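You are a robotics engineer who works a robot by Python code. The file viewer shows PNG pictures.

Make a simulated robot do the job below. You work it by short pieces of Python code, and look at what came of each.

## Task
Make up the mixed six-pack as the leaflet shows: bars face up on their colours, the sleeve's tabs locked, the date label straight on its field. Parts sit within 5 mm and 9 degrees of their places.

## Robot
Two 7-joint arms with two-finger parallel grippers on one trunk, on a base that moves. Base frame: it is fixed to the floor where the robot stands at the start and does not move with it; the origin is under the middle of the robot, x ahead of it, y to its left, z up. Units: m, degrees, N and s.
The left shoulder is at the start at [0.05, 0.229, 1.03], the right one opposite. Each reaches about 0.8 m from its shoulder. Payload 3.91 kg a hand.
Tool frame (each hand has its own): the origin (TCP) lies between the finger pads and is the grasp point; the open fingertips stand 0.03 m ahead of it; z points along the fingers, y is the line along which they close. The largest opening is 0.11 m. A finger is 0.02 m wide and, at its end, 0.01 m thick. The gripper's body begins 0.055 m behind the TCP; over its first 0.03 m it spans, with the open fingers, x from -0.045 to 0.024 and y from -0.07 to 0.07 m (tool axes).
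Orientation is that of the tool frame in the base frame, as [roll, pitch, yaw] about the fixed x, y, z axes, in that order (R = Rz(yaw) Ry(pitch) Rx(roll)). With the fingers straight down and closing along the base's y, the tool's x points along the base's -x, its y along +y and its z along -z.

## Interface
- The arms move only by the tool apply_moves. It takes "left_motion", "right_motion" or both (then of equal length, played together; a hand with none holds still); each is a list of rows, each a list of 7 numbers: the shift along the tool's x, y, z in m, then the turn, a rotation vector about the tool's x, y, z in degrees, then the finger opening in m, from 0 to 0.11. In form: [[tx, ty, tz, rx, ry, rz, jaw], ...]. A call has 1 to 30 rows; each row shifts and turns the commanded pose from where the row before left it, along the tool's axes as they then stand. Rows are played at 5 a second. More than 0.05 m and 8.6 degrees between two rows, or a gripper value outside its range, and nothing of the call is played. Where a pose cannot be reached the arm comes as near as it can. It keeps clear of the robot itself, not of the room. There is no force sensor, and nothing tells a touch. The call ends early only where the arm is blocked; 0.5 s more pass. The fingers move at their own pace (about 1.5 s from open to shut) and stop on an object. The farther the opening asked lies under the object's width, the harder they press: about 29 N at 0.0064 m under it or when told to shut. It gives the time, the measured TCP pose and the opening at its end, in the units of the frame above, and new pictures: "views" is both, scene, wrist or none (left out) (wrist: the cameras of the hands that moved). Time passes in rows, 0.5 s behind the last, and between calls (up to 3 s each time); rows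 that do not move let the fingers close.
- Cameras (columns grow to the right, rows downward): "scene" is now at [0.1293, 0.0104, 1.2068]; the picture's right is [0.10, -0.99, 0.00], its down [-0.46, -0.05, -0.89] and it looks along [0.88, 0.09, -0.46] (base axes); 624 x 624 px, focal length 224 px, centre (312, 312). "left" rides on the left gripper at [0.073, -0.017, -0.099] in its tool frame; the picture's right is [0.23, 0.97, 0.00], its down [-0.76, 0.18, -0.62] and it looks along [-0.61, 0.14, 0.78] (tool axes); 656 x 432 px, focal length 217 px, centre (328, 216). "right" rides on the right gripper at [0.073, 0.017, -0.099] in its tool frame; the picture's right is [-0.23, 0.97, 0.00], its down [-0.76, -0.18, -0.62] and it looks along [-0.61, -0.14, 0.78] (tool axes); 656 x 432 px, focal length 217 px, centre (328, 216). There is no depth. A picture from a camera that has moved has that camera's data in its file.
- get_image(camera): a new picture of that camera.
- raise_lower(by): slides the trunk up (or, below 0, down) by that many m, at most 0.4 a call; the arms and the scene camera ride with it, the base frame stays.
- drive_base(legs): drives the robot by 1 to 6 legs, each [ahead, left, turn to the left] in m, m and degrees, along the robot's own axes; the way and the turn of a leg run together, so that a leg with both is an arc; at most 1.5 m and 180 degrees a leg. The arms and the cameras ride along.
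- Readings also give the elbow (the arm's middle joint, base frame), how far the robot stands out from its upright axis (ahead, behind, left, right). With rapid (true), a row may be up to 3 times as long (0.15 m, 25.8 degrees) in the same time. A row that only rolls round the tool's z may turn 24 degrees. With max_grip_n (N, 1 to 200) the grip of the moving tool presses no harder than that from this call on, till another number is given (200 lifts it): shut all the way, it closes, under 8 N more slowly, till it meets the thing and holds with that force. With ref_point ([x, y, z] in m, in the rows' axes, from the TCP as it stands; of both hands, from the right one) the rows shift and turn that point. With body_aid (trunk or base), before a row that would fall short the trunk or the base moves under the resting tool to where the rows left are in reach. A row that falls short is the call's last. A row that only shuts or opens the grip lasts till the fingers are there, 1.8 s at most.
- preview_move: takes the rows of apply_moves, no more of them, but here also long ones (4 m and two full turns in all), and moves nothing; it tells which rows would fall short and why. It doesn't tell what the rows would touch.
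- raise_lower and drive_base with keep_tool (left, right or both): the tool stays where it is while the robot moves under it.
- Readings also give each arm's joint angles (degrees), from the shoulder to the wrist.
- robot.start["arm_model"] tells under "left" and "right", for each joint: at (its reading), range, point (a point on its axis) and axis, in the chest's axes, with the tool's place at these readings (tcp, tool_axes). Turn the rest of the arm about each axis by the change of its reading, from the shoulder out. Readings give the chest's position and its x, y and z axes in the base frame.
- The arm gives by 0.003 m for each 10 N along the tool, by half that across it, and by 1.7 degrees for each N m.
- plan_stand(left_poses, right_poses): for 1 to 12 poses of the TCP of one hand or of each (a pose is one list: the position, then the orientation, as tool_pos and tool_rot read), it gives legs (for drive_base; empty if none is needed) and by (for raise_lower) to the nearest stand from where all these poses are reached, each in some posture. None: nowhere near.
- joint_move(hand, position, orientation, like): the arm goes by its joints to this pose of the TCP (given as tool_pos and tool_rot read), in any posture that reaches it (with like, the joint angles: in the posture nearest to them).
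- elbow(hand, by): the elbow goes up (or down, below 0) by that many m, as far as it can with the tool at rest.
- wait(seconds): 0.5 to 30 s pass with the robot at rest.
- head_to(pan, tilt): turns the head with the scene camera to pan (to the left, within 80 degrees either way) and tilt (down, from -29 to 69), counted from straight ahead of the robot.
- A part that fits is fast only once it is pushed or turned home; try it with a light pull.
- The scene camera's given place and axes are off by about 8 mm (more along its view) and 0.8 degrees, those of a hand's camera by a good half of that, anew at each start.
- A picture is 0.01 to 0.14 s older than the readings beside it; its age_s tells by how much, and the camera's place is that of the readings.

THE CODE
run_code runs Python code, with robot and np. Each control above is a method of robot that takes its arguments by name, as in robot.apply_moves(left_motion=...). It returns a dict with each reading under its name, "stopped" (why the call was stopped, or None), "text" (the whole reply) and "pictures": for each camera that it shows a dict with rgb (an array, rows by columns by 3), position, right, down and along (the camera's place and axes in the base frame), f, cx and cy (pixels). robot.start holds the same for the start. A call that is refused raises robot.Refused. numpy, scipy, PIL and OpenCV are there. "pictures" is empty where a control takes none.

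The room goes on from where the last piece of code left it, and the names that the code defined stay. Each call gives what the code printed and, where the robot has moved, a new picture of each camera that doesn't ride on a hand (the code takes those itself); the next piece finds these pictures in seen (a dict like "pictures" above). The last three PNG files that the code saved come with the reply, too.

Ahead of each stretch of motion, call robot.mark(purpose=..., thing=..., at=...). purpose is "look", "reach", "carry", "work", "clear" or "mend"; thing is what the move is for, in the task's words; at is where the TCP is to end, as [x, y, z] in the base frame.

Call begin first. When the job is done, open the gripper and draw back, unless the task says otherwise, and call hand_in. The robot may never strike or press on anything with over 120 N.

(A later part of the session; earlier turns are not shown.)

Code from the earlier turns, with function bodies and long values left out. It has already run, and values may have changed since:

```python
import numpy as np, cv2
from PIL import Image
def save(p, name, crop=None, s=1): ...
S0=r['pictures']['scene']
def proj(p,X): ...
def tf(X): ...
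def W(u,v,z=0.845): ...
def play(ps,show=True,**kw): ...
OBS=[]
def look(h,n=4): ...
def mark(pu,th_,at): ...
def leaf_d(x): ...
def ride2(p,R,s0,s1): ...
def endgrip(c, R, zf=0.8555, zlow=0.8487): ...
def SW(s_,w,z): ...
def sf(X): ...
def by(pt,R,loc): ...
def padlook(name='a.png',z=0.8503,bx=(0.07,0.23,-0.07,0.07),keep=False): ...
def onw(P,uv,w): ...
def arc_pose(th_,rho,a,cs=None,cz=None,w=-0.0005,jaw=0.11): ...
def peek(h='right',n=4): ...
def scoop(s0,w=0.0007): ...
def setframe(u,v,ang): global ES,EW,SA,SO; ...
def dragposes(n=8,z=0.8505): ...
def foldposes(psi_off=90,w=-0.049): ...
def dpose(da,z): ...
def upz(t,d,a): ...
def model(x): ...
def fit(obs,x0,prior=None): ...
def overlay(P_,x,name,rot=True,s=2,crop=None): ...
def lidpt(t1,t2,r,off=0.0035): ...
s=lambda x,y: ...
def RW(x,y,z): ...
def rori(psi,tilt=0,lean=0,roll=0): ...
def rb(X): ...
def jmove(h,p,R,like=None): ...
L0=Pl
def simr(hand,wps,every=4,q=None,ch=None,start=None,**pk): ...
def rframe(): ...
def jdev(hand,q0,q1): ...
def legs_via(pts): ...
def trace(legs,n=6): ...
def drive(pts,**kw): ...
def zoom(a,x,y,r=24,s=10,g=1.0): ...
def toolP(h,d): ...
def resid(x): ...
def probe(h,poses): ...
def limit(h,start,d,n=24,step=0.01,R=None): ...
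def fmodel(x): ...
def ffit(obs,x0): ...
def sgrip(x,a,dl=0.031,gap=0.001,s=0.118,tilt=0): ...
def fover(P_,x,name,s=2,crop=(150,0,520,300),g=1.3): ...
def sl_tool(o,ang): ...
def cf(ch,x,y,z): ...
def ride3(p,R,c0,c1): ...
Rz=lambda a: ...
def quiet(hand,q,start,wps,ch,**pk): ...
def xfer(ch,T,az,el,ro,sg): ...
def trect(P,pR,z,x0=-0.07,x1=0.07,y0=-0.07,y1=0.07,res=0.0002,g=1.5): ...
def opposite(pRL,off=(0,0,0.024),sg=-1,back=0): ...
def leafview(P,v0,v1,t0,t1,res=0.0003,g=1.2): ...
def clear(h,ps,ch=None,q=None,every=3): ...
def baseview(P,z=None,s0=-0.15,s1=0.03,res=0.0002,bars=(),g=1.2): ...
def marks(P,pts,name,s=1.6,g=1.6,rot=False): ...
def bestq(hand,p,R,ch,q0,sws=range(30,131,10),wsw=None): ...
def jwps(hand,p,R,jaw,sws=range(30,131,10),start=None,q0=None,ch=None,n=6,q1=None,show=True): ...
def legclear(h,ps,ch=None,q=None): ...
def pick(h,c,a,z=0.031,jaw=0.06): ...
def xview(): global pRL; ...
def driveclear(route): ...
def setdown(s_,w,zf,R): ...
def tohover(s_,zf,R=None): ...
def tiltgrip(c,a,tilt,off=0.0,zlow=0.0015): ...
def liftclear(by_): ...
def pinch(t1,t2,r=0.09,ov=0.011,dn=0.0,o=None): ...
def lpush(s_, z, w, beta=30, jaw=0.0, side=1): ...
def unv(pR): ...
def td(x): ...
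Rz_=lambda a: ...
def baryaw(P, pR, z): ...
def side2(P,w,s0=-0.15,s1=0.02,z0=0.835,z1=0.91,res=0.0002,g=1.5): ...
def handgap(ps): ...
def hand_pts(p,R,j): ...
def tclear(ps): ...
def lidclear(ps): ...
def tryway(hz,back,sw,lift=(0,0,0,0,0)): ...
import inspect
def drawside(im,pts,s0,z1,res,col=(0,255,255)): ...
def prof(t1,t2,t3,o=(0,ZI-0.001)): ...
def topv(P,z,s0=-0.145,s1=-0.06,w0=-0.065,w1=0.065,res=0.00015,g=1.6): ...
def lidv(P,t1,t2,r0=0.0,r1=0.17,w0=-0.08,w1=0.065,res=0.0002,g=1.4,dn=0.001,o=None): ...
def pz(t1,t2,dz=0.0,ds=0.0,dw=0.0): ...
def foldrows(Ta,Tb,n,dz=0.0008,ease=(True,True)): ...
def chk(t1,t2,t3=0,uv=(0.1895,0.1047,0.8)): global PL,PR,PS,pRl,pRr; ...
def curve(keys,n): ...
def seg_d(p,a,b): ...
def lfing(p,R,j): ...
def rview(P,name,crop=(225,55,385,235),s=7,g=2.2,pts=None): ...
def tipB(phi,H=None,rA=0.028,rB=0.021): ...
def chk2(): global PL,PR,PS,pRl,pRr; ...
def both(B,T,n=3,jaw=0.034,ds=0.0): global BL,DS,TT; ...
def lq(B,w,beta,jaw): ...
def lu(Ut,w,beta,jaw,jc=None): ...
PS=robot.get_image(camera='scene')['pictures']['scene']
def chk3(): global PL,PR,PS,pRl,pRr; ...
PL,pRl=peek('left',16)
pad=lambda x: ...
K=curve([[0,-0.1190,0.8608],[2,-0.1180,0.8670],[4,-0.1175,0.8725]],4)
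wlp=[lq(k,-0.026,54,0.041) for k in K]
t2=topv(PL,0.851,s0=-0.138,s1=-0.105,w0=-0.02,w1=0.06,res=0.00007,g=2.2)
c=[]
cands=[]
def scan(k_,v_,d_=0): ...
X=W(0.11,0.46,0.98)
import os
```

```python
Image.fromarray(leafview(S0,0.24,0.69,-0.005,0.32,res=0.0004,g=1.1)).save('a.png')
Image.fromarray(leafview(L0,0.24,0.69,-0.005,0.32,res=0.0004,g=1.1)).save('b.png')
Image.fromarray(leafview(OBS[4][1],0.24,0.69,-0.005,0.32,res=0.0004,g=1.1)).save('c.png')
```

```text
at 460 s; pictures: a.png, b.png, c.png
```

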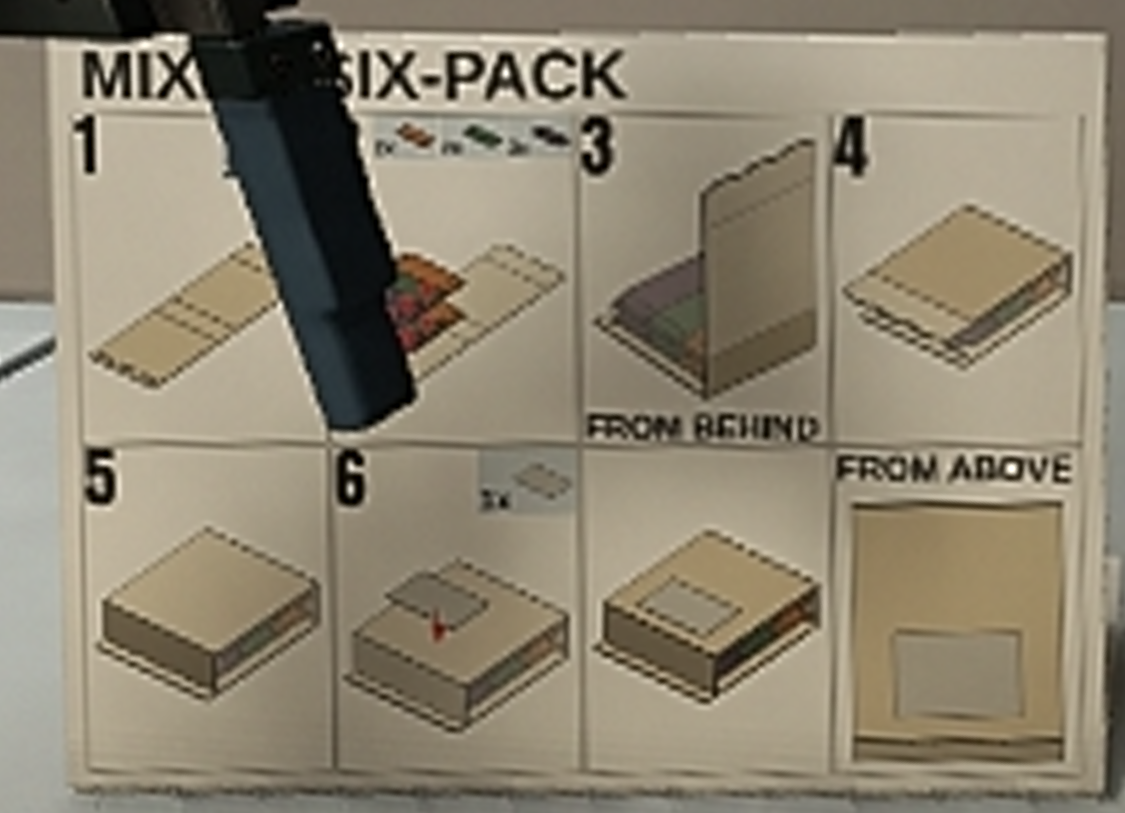

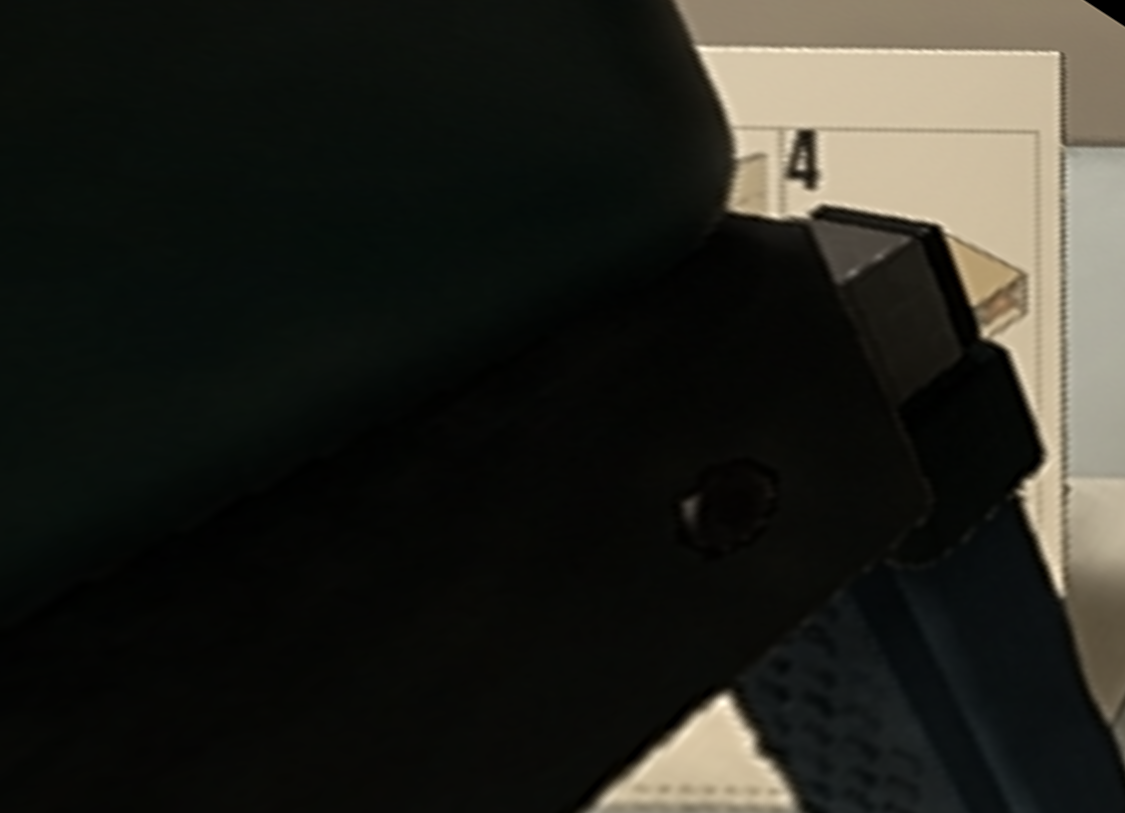

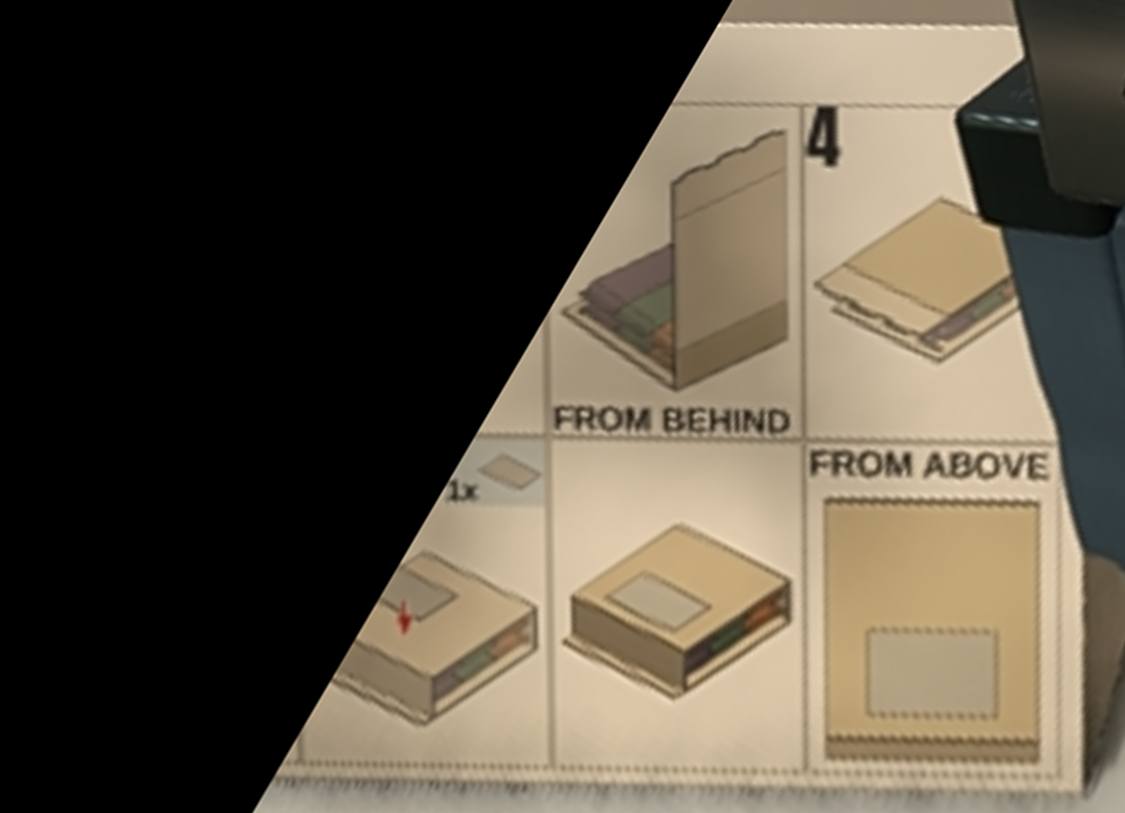

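```python
N=9
K=curve([[0,-0.1175,0.8725,54,0.041],[1.5,-0.1215,0.878,52.5,0.040],[4,-0.1245,0.886,47,0.031],[7,-0.1205,0.876,43,0.031],[9,-0.1190,0.8705,42,0.031]],N)
wlp=[(*lpush(k[0],k[1],-0.026,k[2],k[3],1),0.041 if i<2 else 0.036 if i<3 else 0.031) for i,k in enumerate(K)]
mark('work','tabs: lift clear and set into the slots again',wlp[-1][0])
r=play({'left':wlp})
chk3()
Image.fromarray(topv(PL,0.851,s0=-0.138,s1=-0.10,w0=-0.02,w1=0.06,res=0.00007,g=2.0)).save('l.png')
```

```text
left at [0.0603 0.0781 0.9013] err mm [ 0.7  1.2 -0.6] deg 0.54 w 0.0316 elbow [-0.305 -0.064  0.892] [36.3, 23.7, -29.5, 102.8, 63.1, -77.8, -115.2] t 462.8
R [ 0.0137 -0.0605  0.8794] [ 0.0125 -0.0605  0.88  ] L [-0.1305 -0.025   0.9003] [-0.1307 -0.026   0.9019] [-0.2182  0.0509  0.9557]
at 463 s; pictures: scene, r.png, s.png, l.png
```

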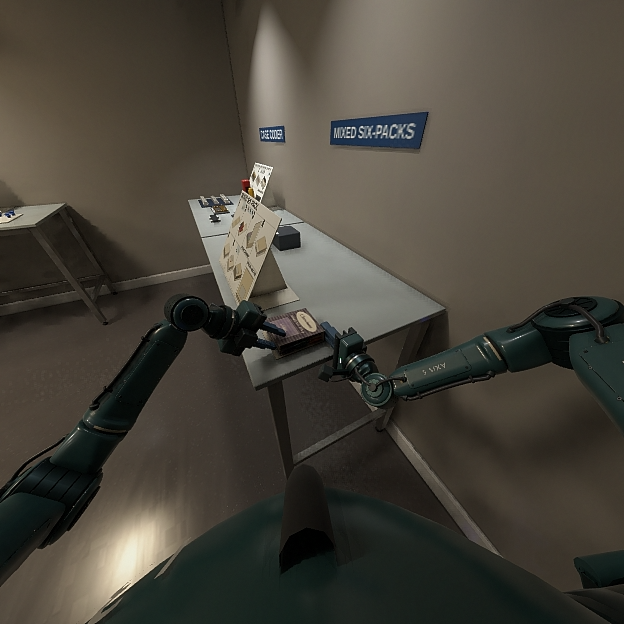

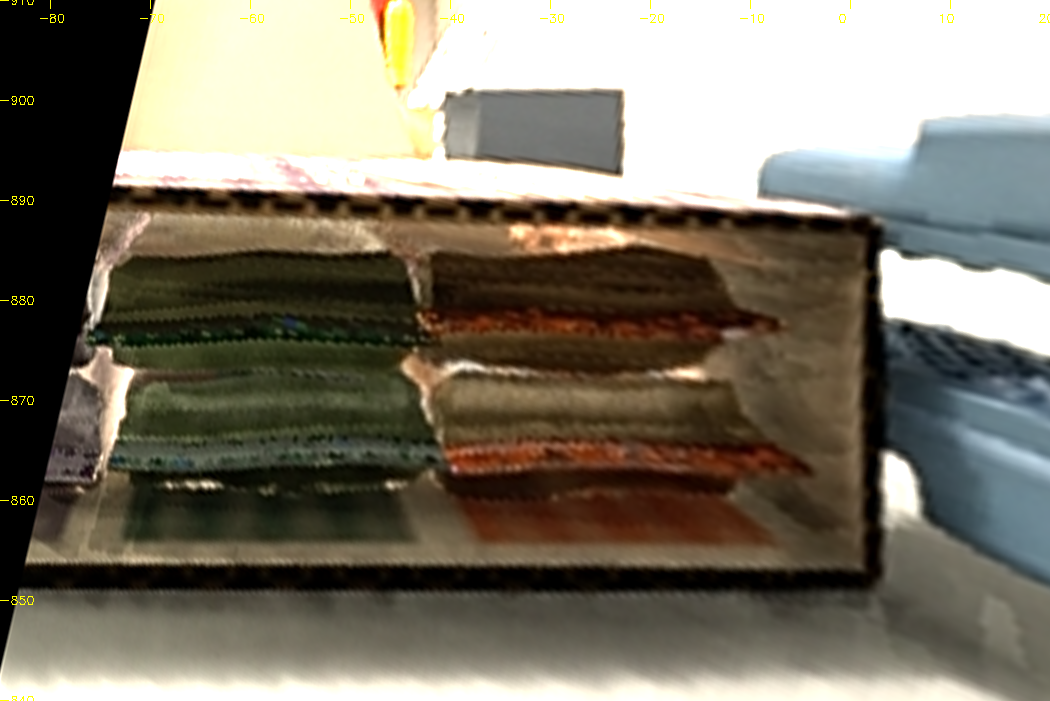

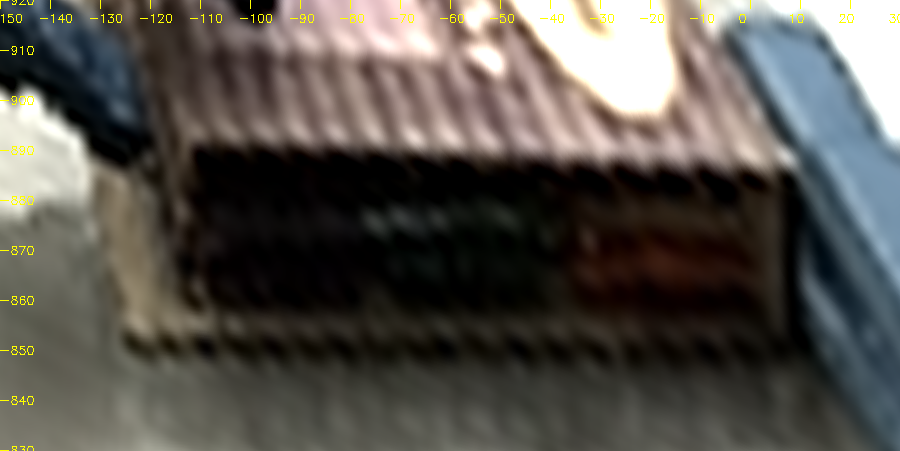

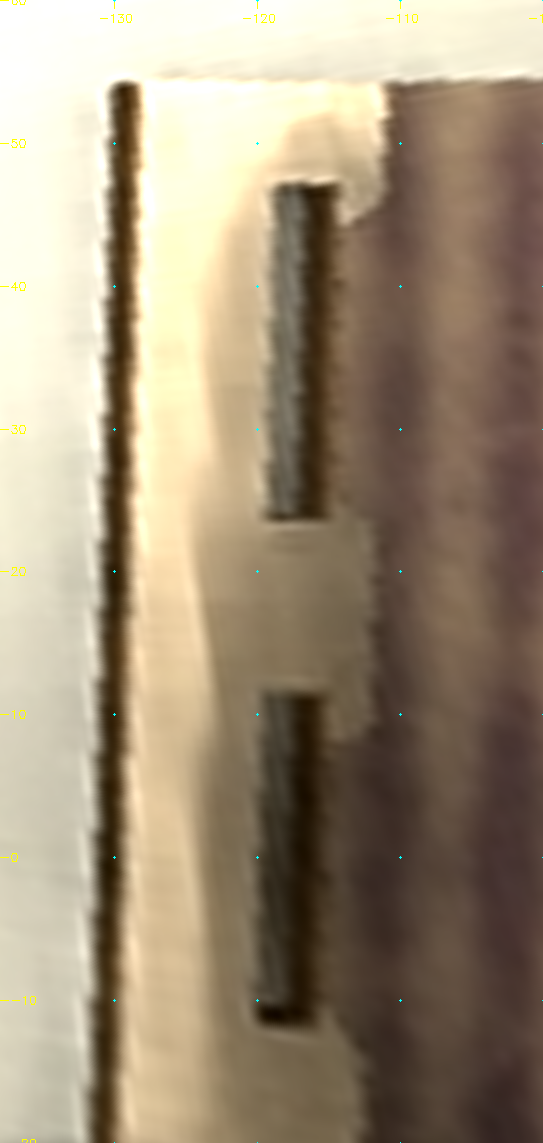

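```python
K=curve([[0,-0.1190,0.8705],[1,-0.1200,0.8697],[3,-0.1203,0.8672]],3)
wlp=[lq(k,-0.026,42,0.031) for k in K]
r=play({'left':wlp})
chk3()
t3=topv(PL,0.851,s0=-0.138,s1=-0.10,w0=-0.02,w1=0.06,res=0.00007,g=2.0);Image.fromarray(t3).save('l.png')
```

```text
left at [0.0585 0.0779 0.8984] err mm [ 0.1  1.  -0.2] deg 0.42 w 0.0316 elbow [-0.309 -0.069  0.888] [35.7, 23.9, -29.5, 103.0, 63.1, -77.4, -115.5] t 463.5
R [ 0.0135 -0.0606  0.8794] [ 0.0125 -0.0605  0.88  ] L [-0.1333 -0.0246  0.897 ] [-0.132  -0.026   0.8986] [-0.2209  0.0515  0.9523]
at 464 s; pictures: scene, r.png, s.png, l.png
```

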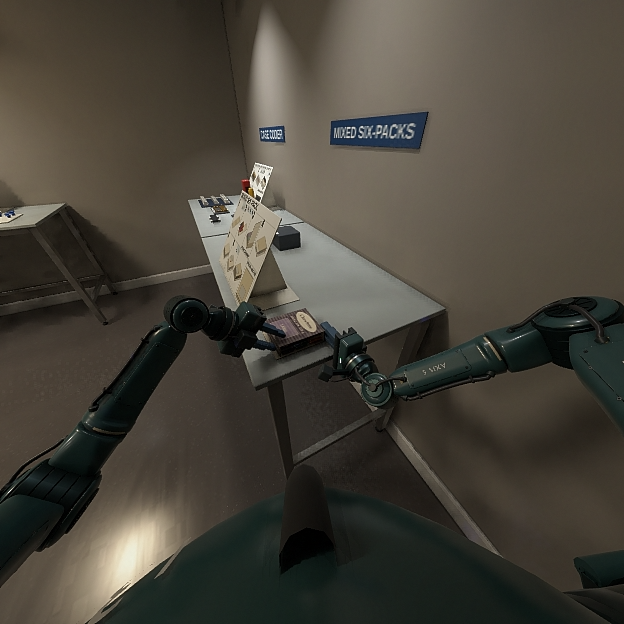

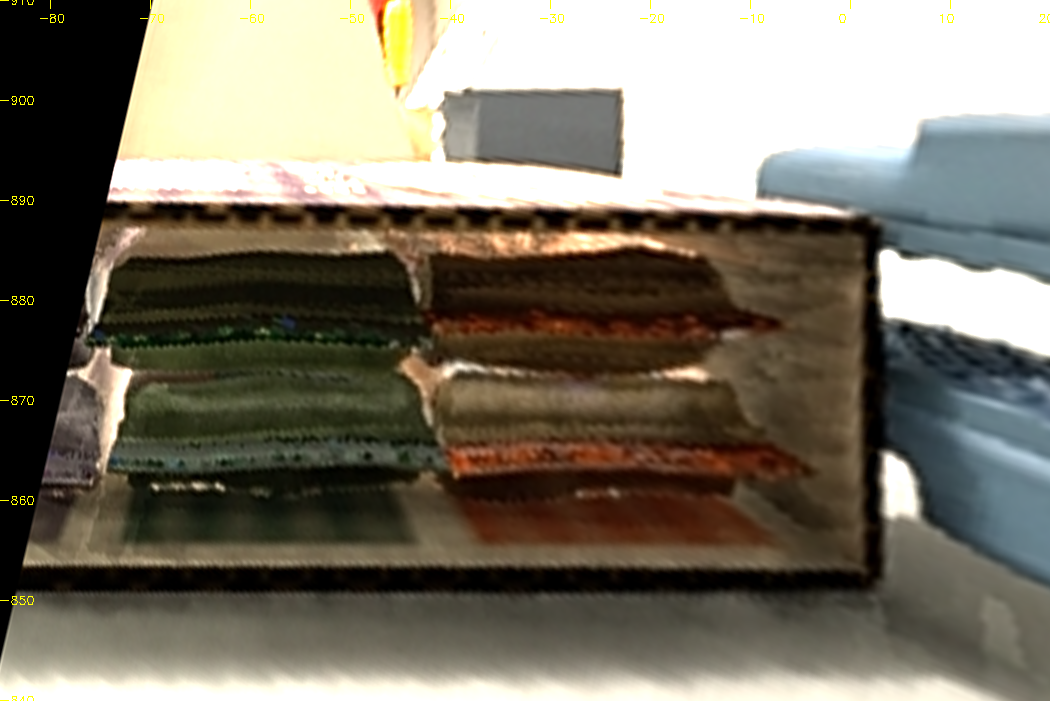

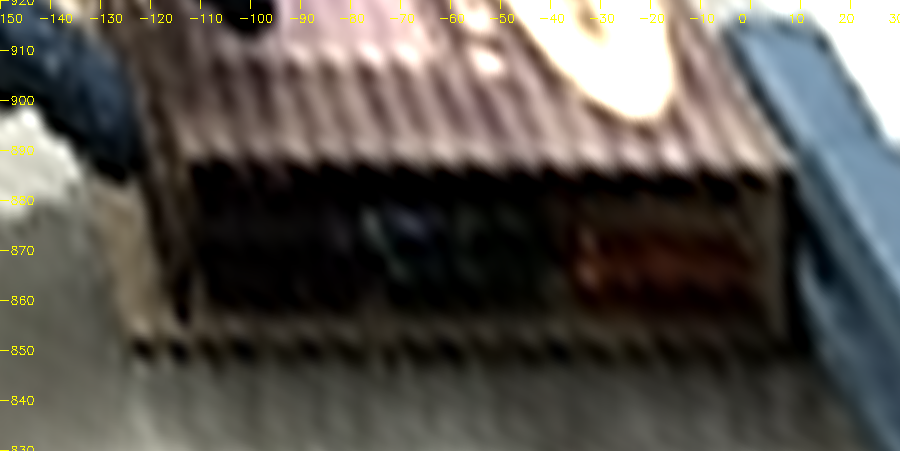

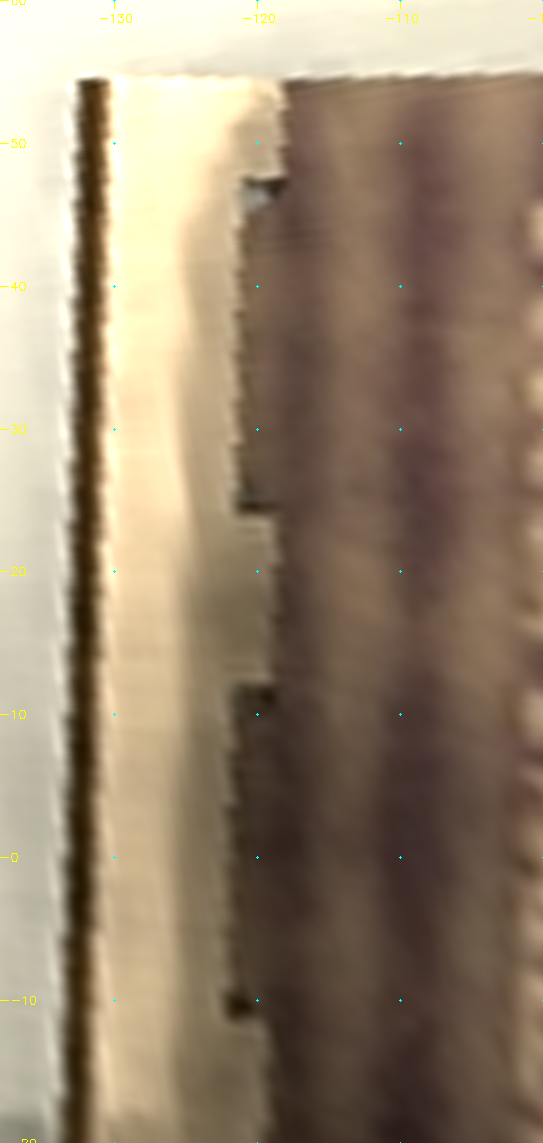

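```python
K=curve([[0,-0.1203,0.8672],[2,-0.1197,0.8638],[5,-0.1178,0.8572],[6,-0.1178,0.8572]],6)
wlp=[lq(k,-0.026,42,0.031) for k in K]
mark('work','tabs: press home',wlp[-1][0])
r=play({'left':wlp})
chk3()
t4=topv(PL,0.851,s0=-0.138,s1=-0.10,w0=-0.02,w1=0.06,res=0.00007,g=2.0);Image.fromarray(np.hstack([t3,t4])).save('l.png')
```

```text
left at [0.0606 0.0768 0.8941] err mm [-0.3 -0.1  5.5] deg 0.85 w 0.0348 elbow [-0.306 -0.071  0.885] [34.8, 23.8, -29.4, 102.7, 63.3, -75.7, -116.6] t 465.1
R [ 0.0154 -0.0602  0.8801] [ 0.0125 -0.0605  0.88  ] L [-0.1311 -0.0266  0.8923] [-0.1295 -0.026   0.8886] [-0.22    0.0494  0.9458]
at 465 s; pictures: scene, r.png, s.png, l.png
```

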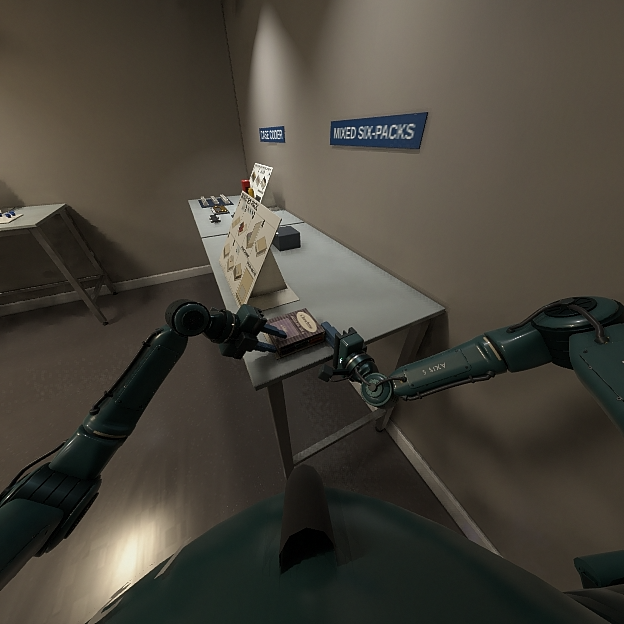

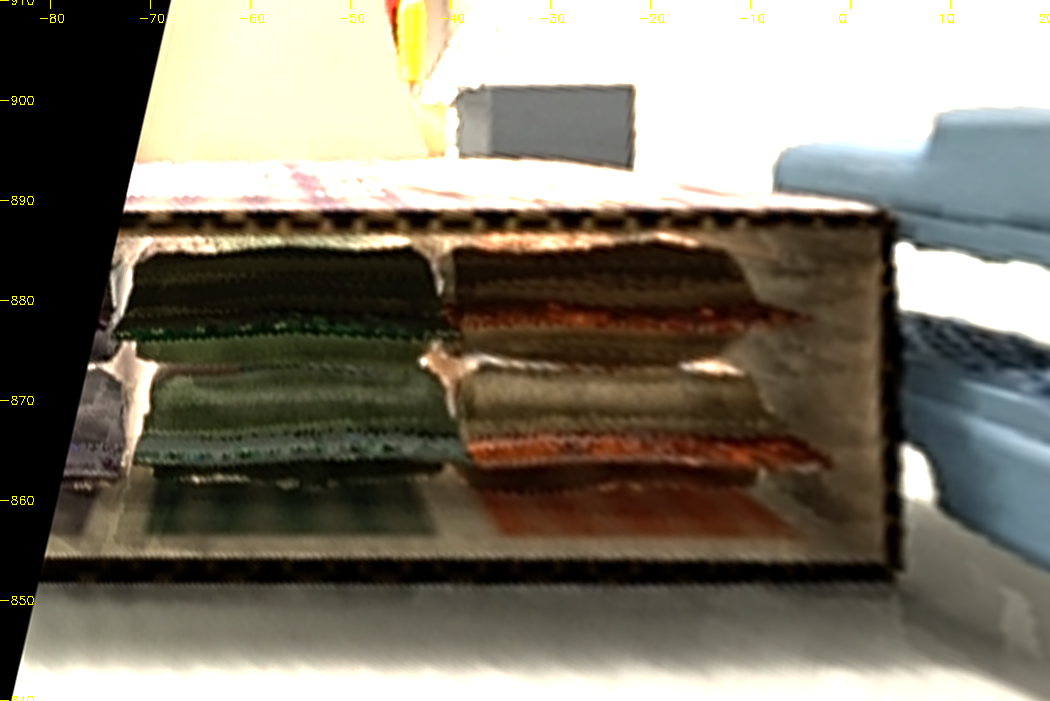

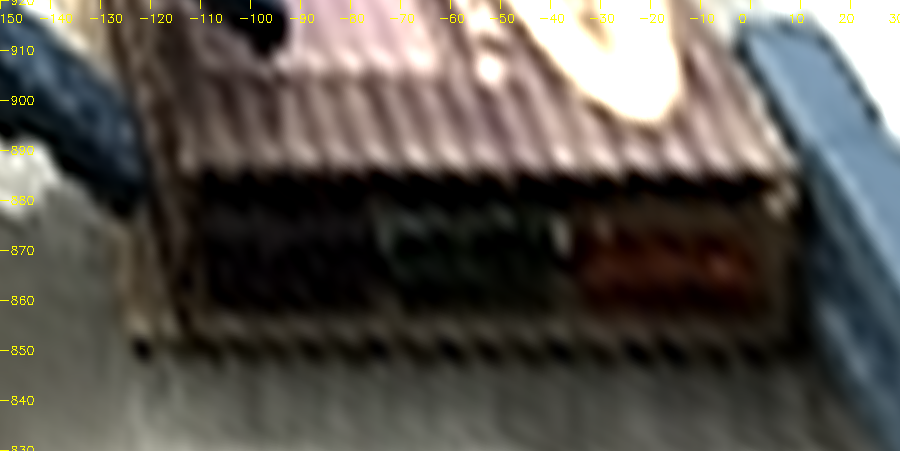

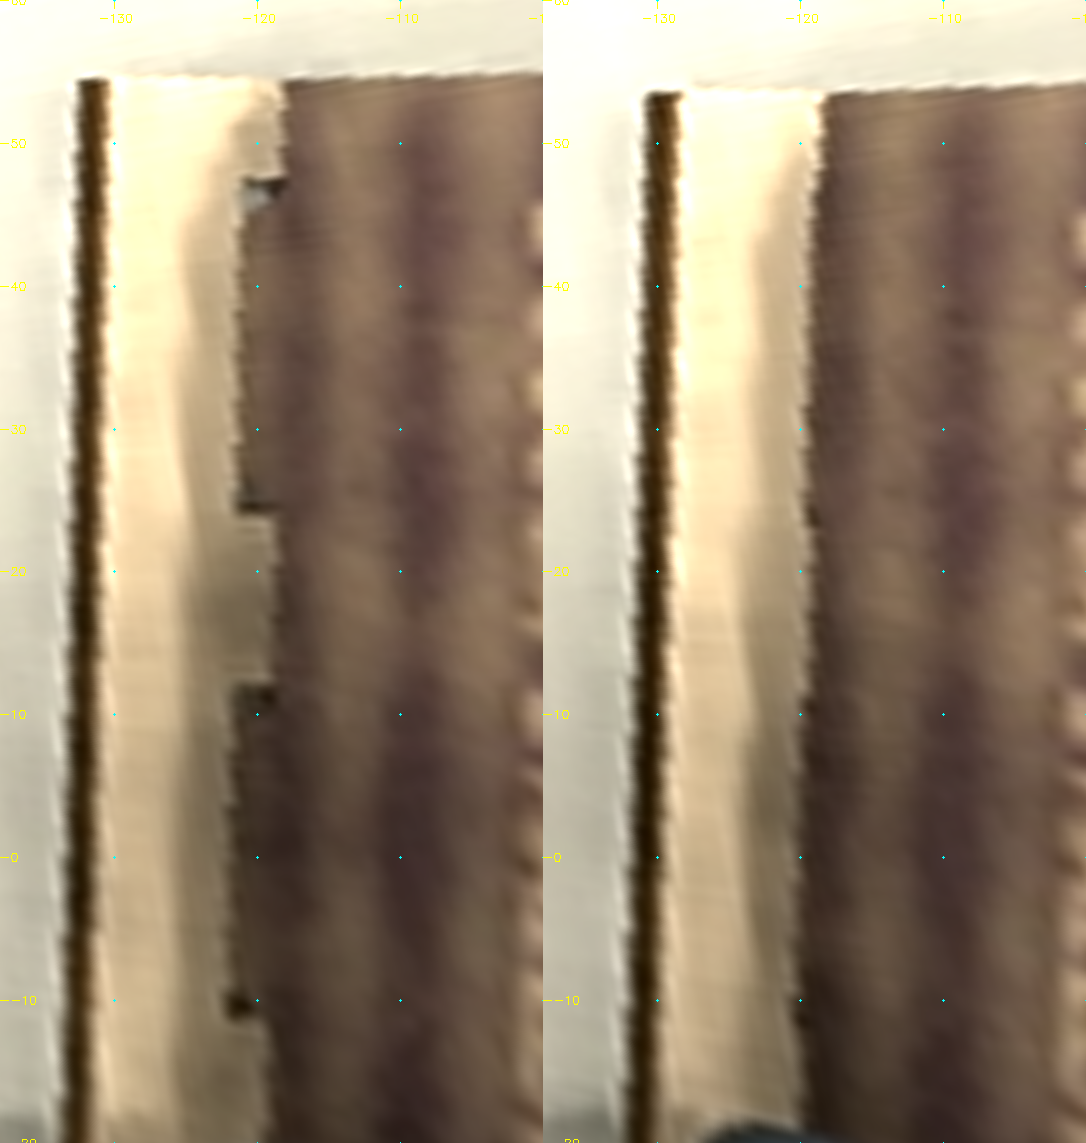

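```python
K=curve([[0,-0.1178,0.8572],[2,-0.1185,0.8650],[4,-0.1180,0.8715]],4)
wlp=[lq(k,-0.026,42,0.031) for k in K]
mark('work','tabs: light pull to try the lock',wlp[-1][0])
r=play({'left':wlp})
chk3()
t5=topv(PL,0.851,s0=-0.138,s1=-0.10,w0=-0.02,w1=0.06,res=0.00007,g=2.0);Image.fromarray(np.hstack([t4,t5])).save('l.png')
```

```text
left at [0.0619 0.0786 0.9007] err mm [ 1.2  1.7 -2.2] deg 0.64 w 0.0314 elbow [-0.305 -0.066  0.892] [36.6, 23.7, -30.0, 102.6, 63.2, -77.8, -115.2] t 466.6
R [ 0.0154 -0.0598  0.88  ] [ 0.0125 -0.0605  0.88  ] L [-0.1298 -0.0241  0.8993] [-0.1297 -0.026   0.9029] [-0.2169  0.0523  0.9551]
at 467 s; pictures: scene, r.png, s.png, l.png
```

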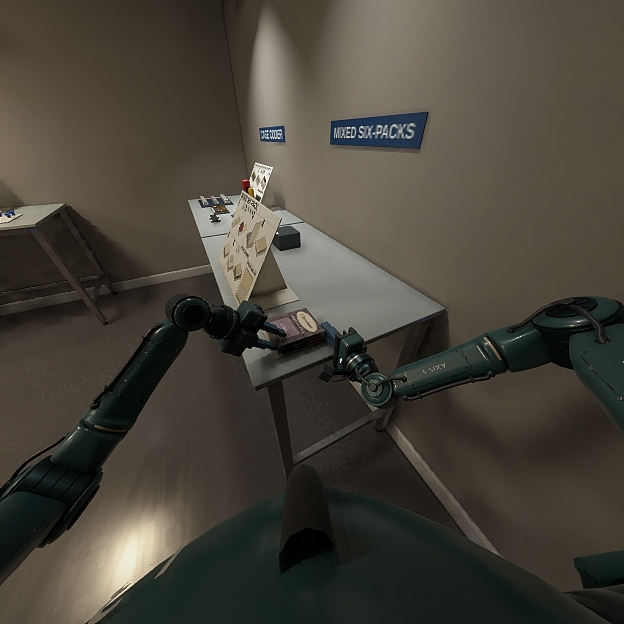

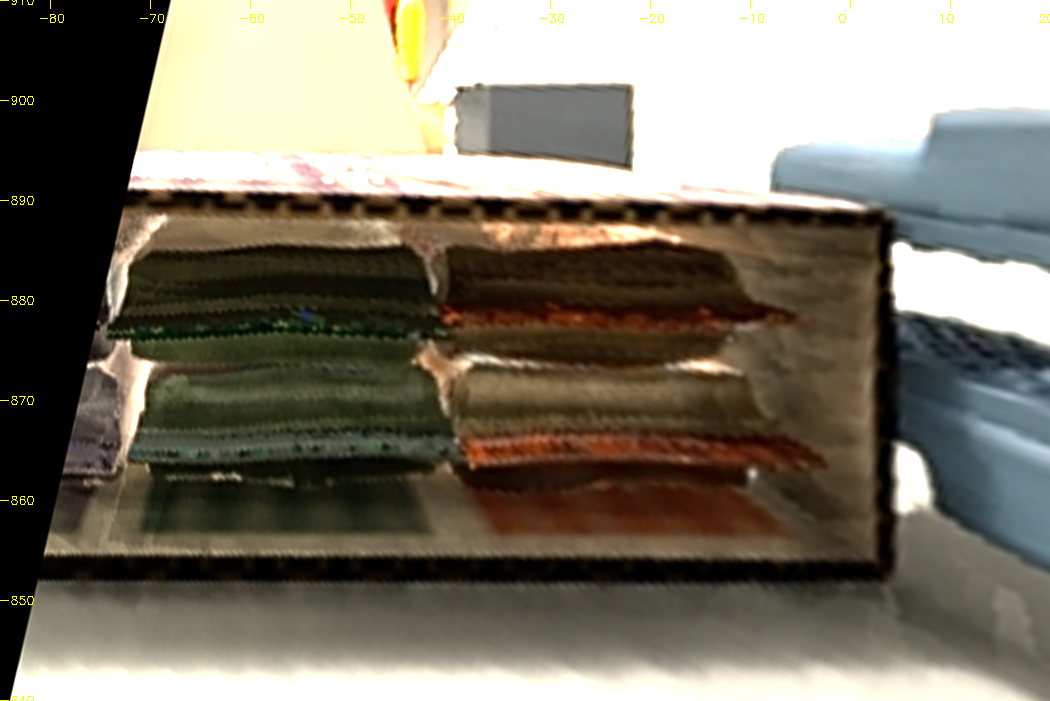

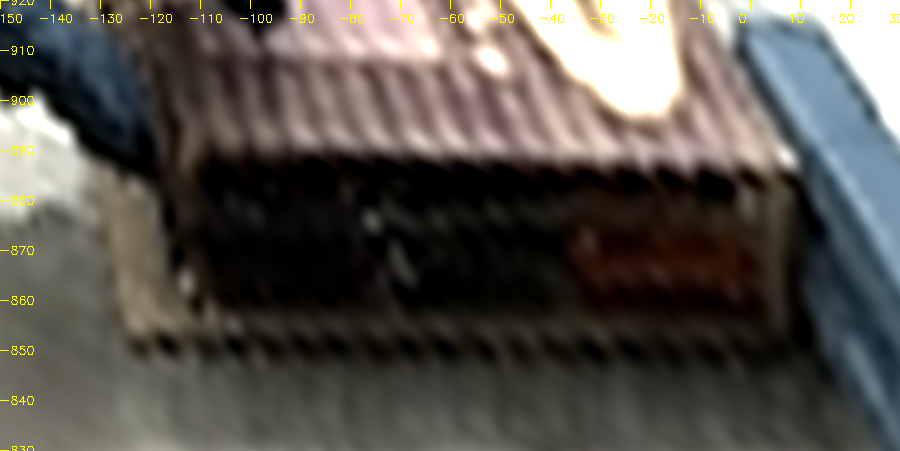

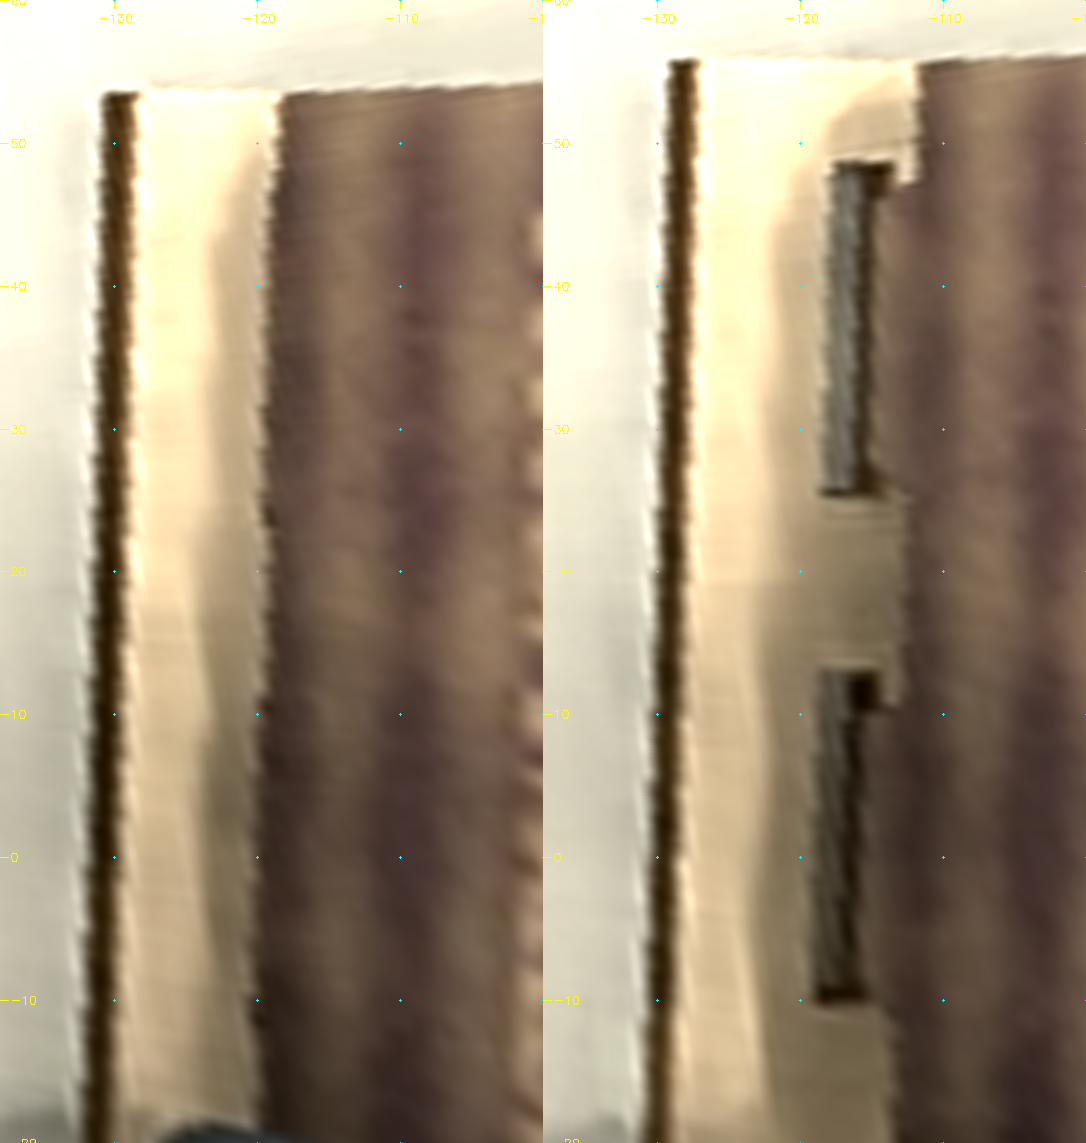

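```python
U0=np.array([-0.1180,0.8715])+0.031*np.array([np.sin(np.radians(42)),np.cos(np.radians(42))]);print(U0)
K=curve([[0,U0[0],U0[1],42,0.031],[2,U0[0]-0.0008,0.8902,42,0.031],[3,U0[0]-0.0010,0.8890,42,0.031],[4,U0[0]-0.0010,0.8890,43,0.0315],[7,U0[0]-0.0010,0.8892,53,0.038]],7)
wlp=[lu(k[:2],-0.026,k[2],k[3],0.031 if i<5 else 0.035 if i<6 else 0.038) for i,k in enumerate(K)]
mark('mend','tabs: seat them again',wlp[-1][0])
r=play({'left':wlp})
chk3()
t6=topv(PL,0.851,s0=-0.145,s1=-0.10,w0=-0.02,w1=0.06,res=0.00007,g=2.0);Image.fromarray(np.hstack([t5,t6])).save('l.png')
```

```text
[-0.09725695  0.89453749]
left at [0.0591 0.0784 0.9   ] err mm [ 0.   1.5 -1.5] deg 0.33 w 0.0386 elbow [-0.288 -0.049  0.91 ] [42.5, 22.2, -34.2, 100.6, 59.6, -87.1, -110.4] t 468.4
R [ 0.0138 -0.0613  0.8797] [ 0.0125 -0.0605  0.88  ] L [-0.1308 -0.0245  0.9009] [-0.1313 -0.026   0.9015] [-0.2068  0.0513  0.9717]
at 468 s; pictures: scene, r.png, s.png, l.png
```

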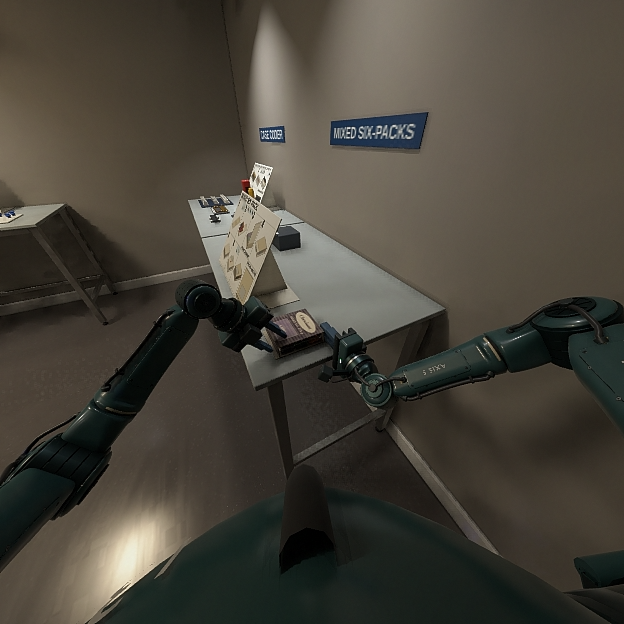

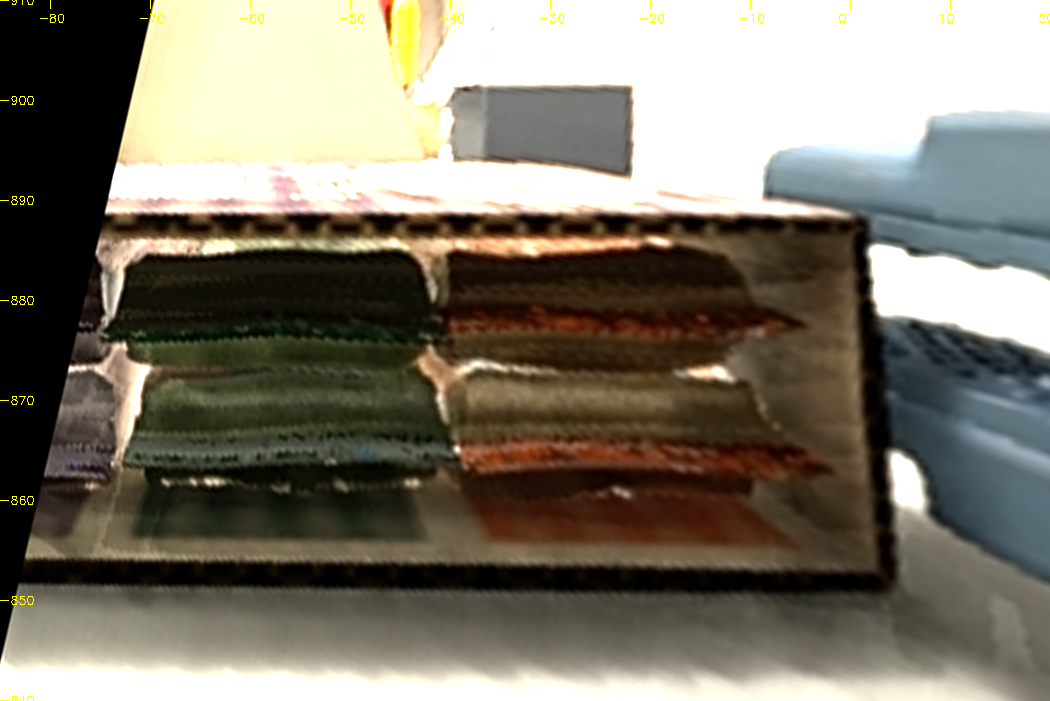

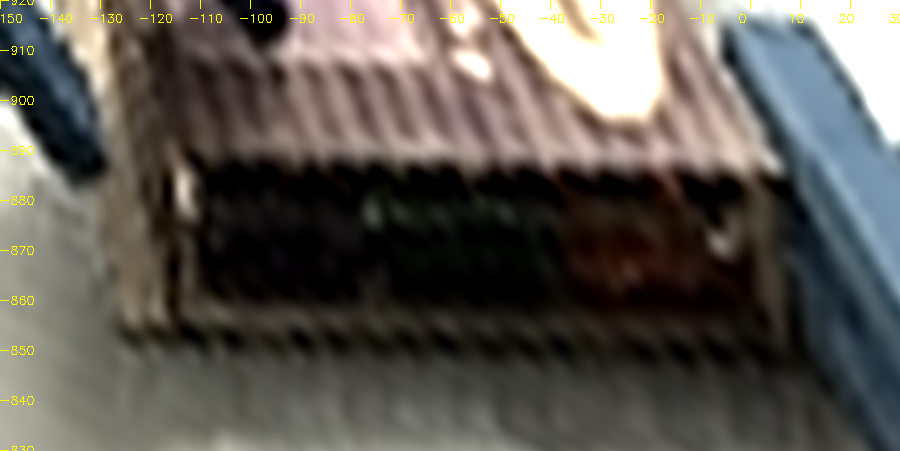

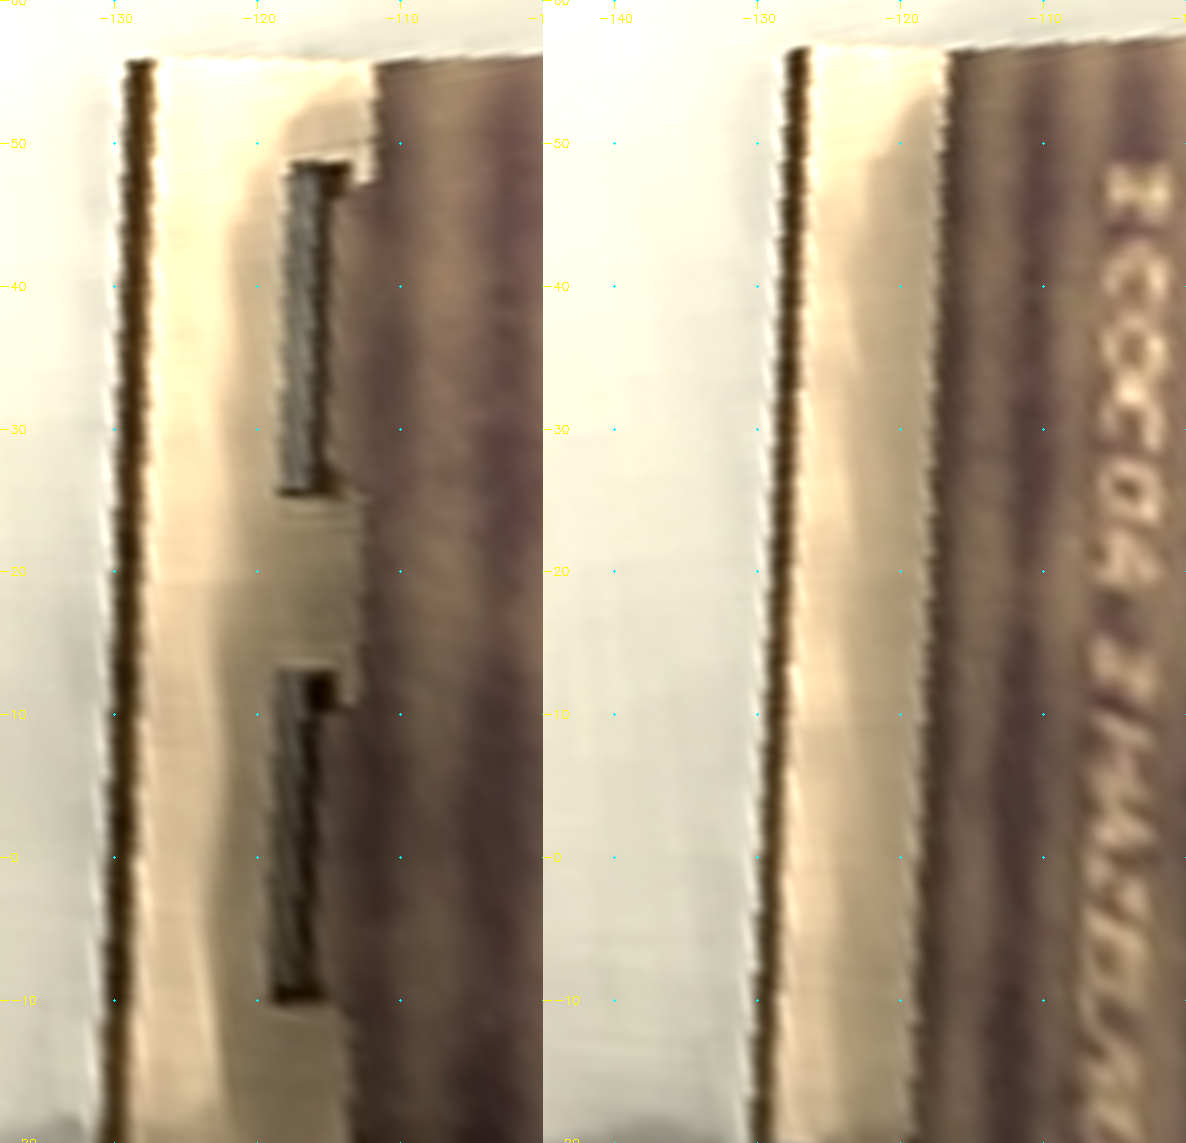

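```python
PL,pRl=peek('left',16)
a=np.clip(np.asarray(PL['rgb'],float)*1.5,0,255).astype(np.uint8)
crop=(270,10,500,130);s_=6
im=cv2.resize(a[crop[1]:crop[3],crop[0]:crop[2]],None,fx=s_,fy=s_,interpolation=cv2.INTER_CUBIC)
for x in range(crop[0],crop[2],10):
    cv2.putText(im,str(x),((x-crop[0])*s_,12),0,0.4,(255,255,0),1)
    for y in range(crop[1],crop[3],10): cv2.circle(im,((x-crop[0])*s_,(y-crop[1])*s_),1,(0,255,255),-1)
for y in range(crop[1],crop[3],10): cv2.putText(im,str(y),(0,(y-crop[1])*s_+4),0,0.4,(255,255,0),1)
Image.fromarray(im).save('l.png')
save(PL,'b.png',s=2)
save(PS,'s.png',crop=(250,295,350,370),s=10)
```

```text
at 468 s; pictures: l.png, b.png, s.png
```

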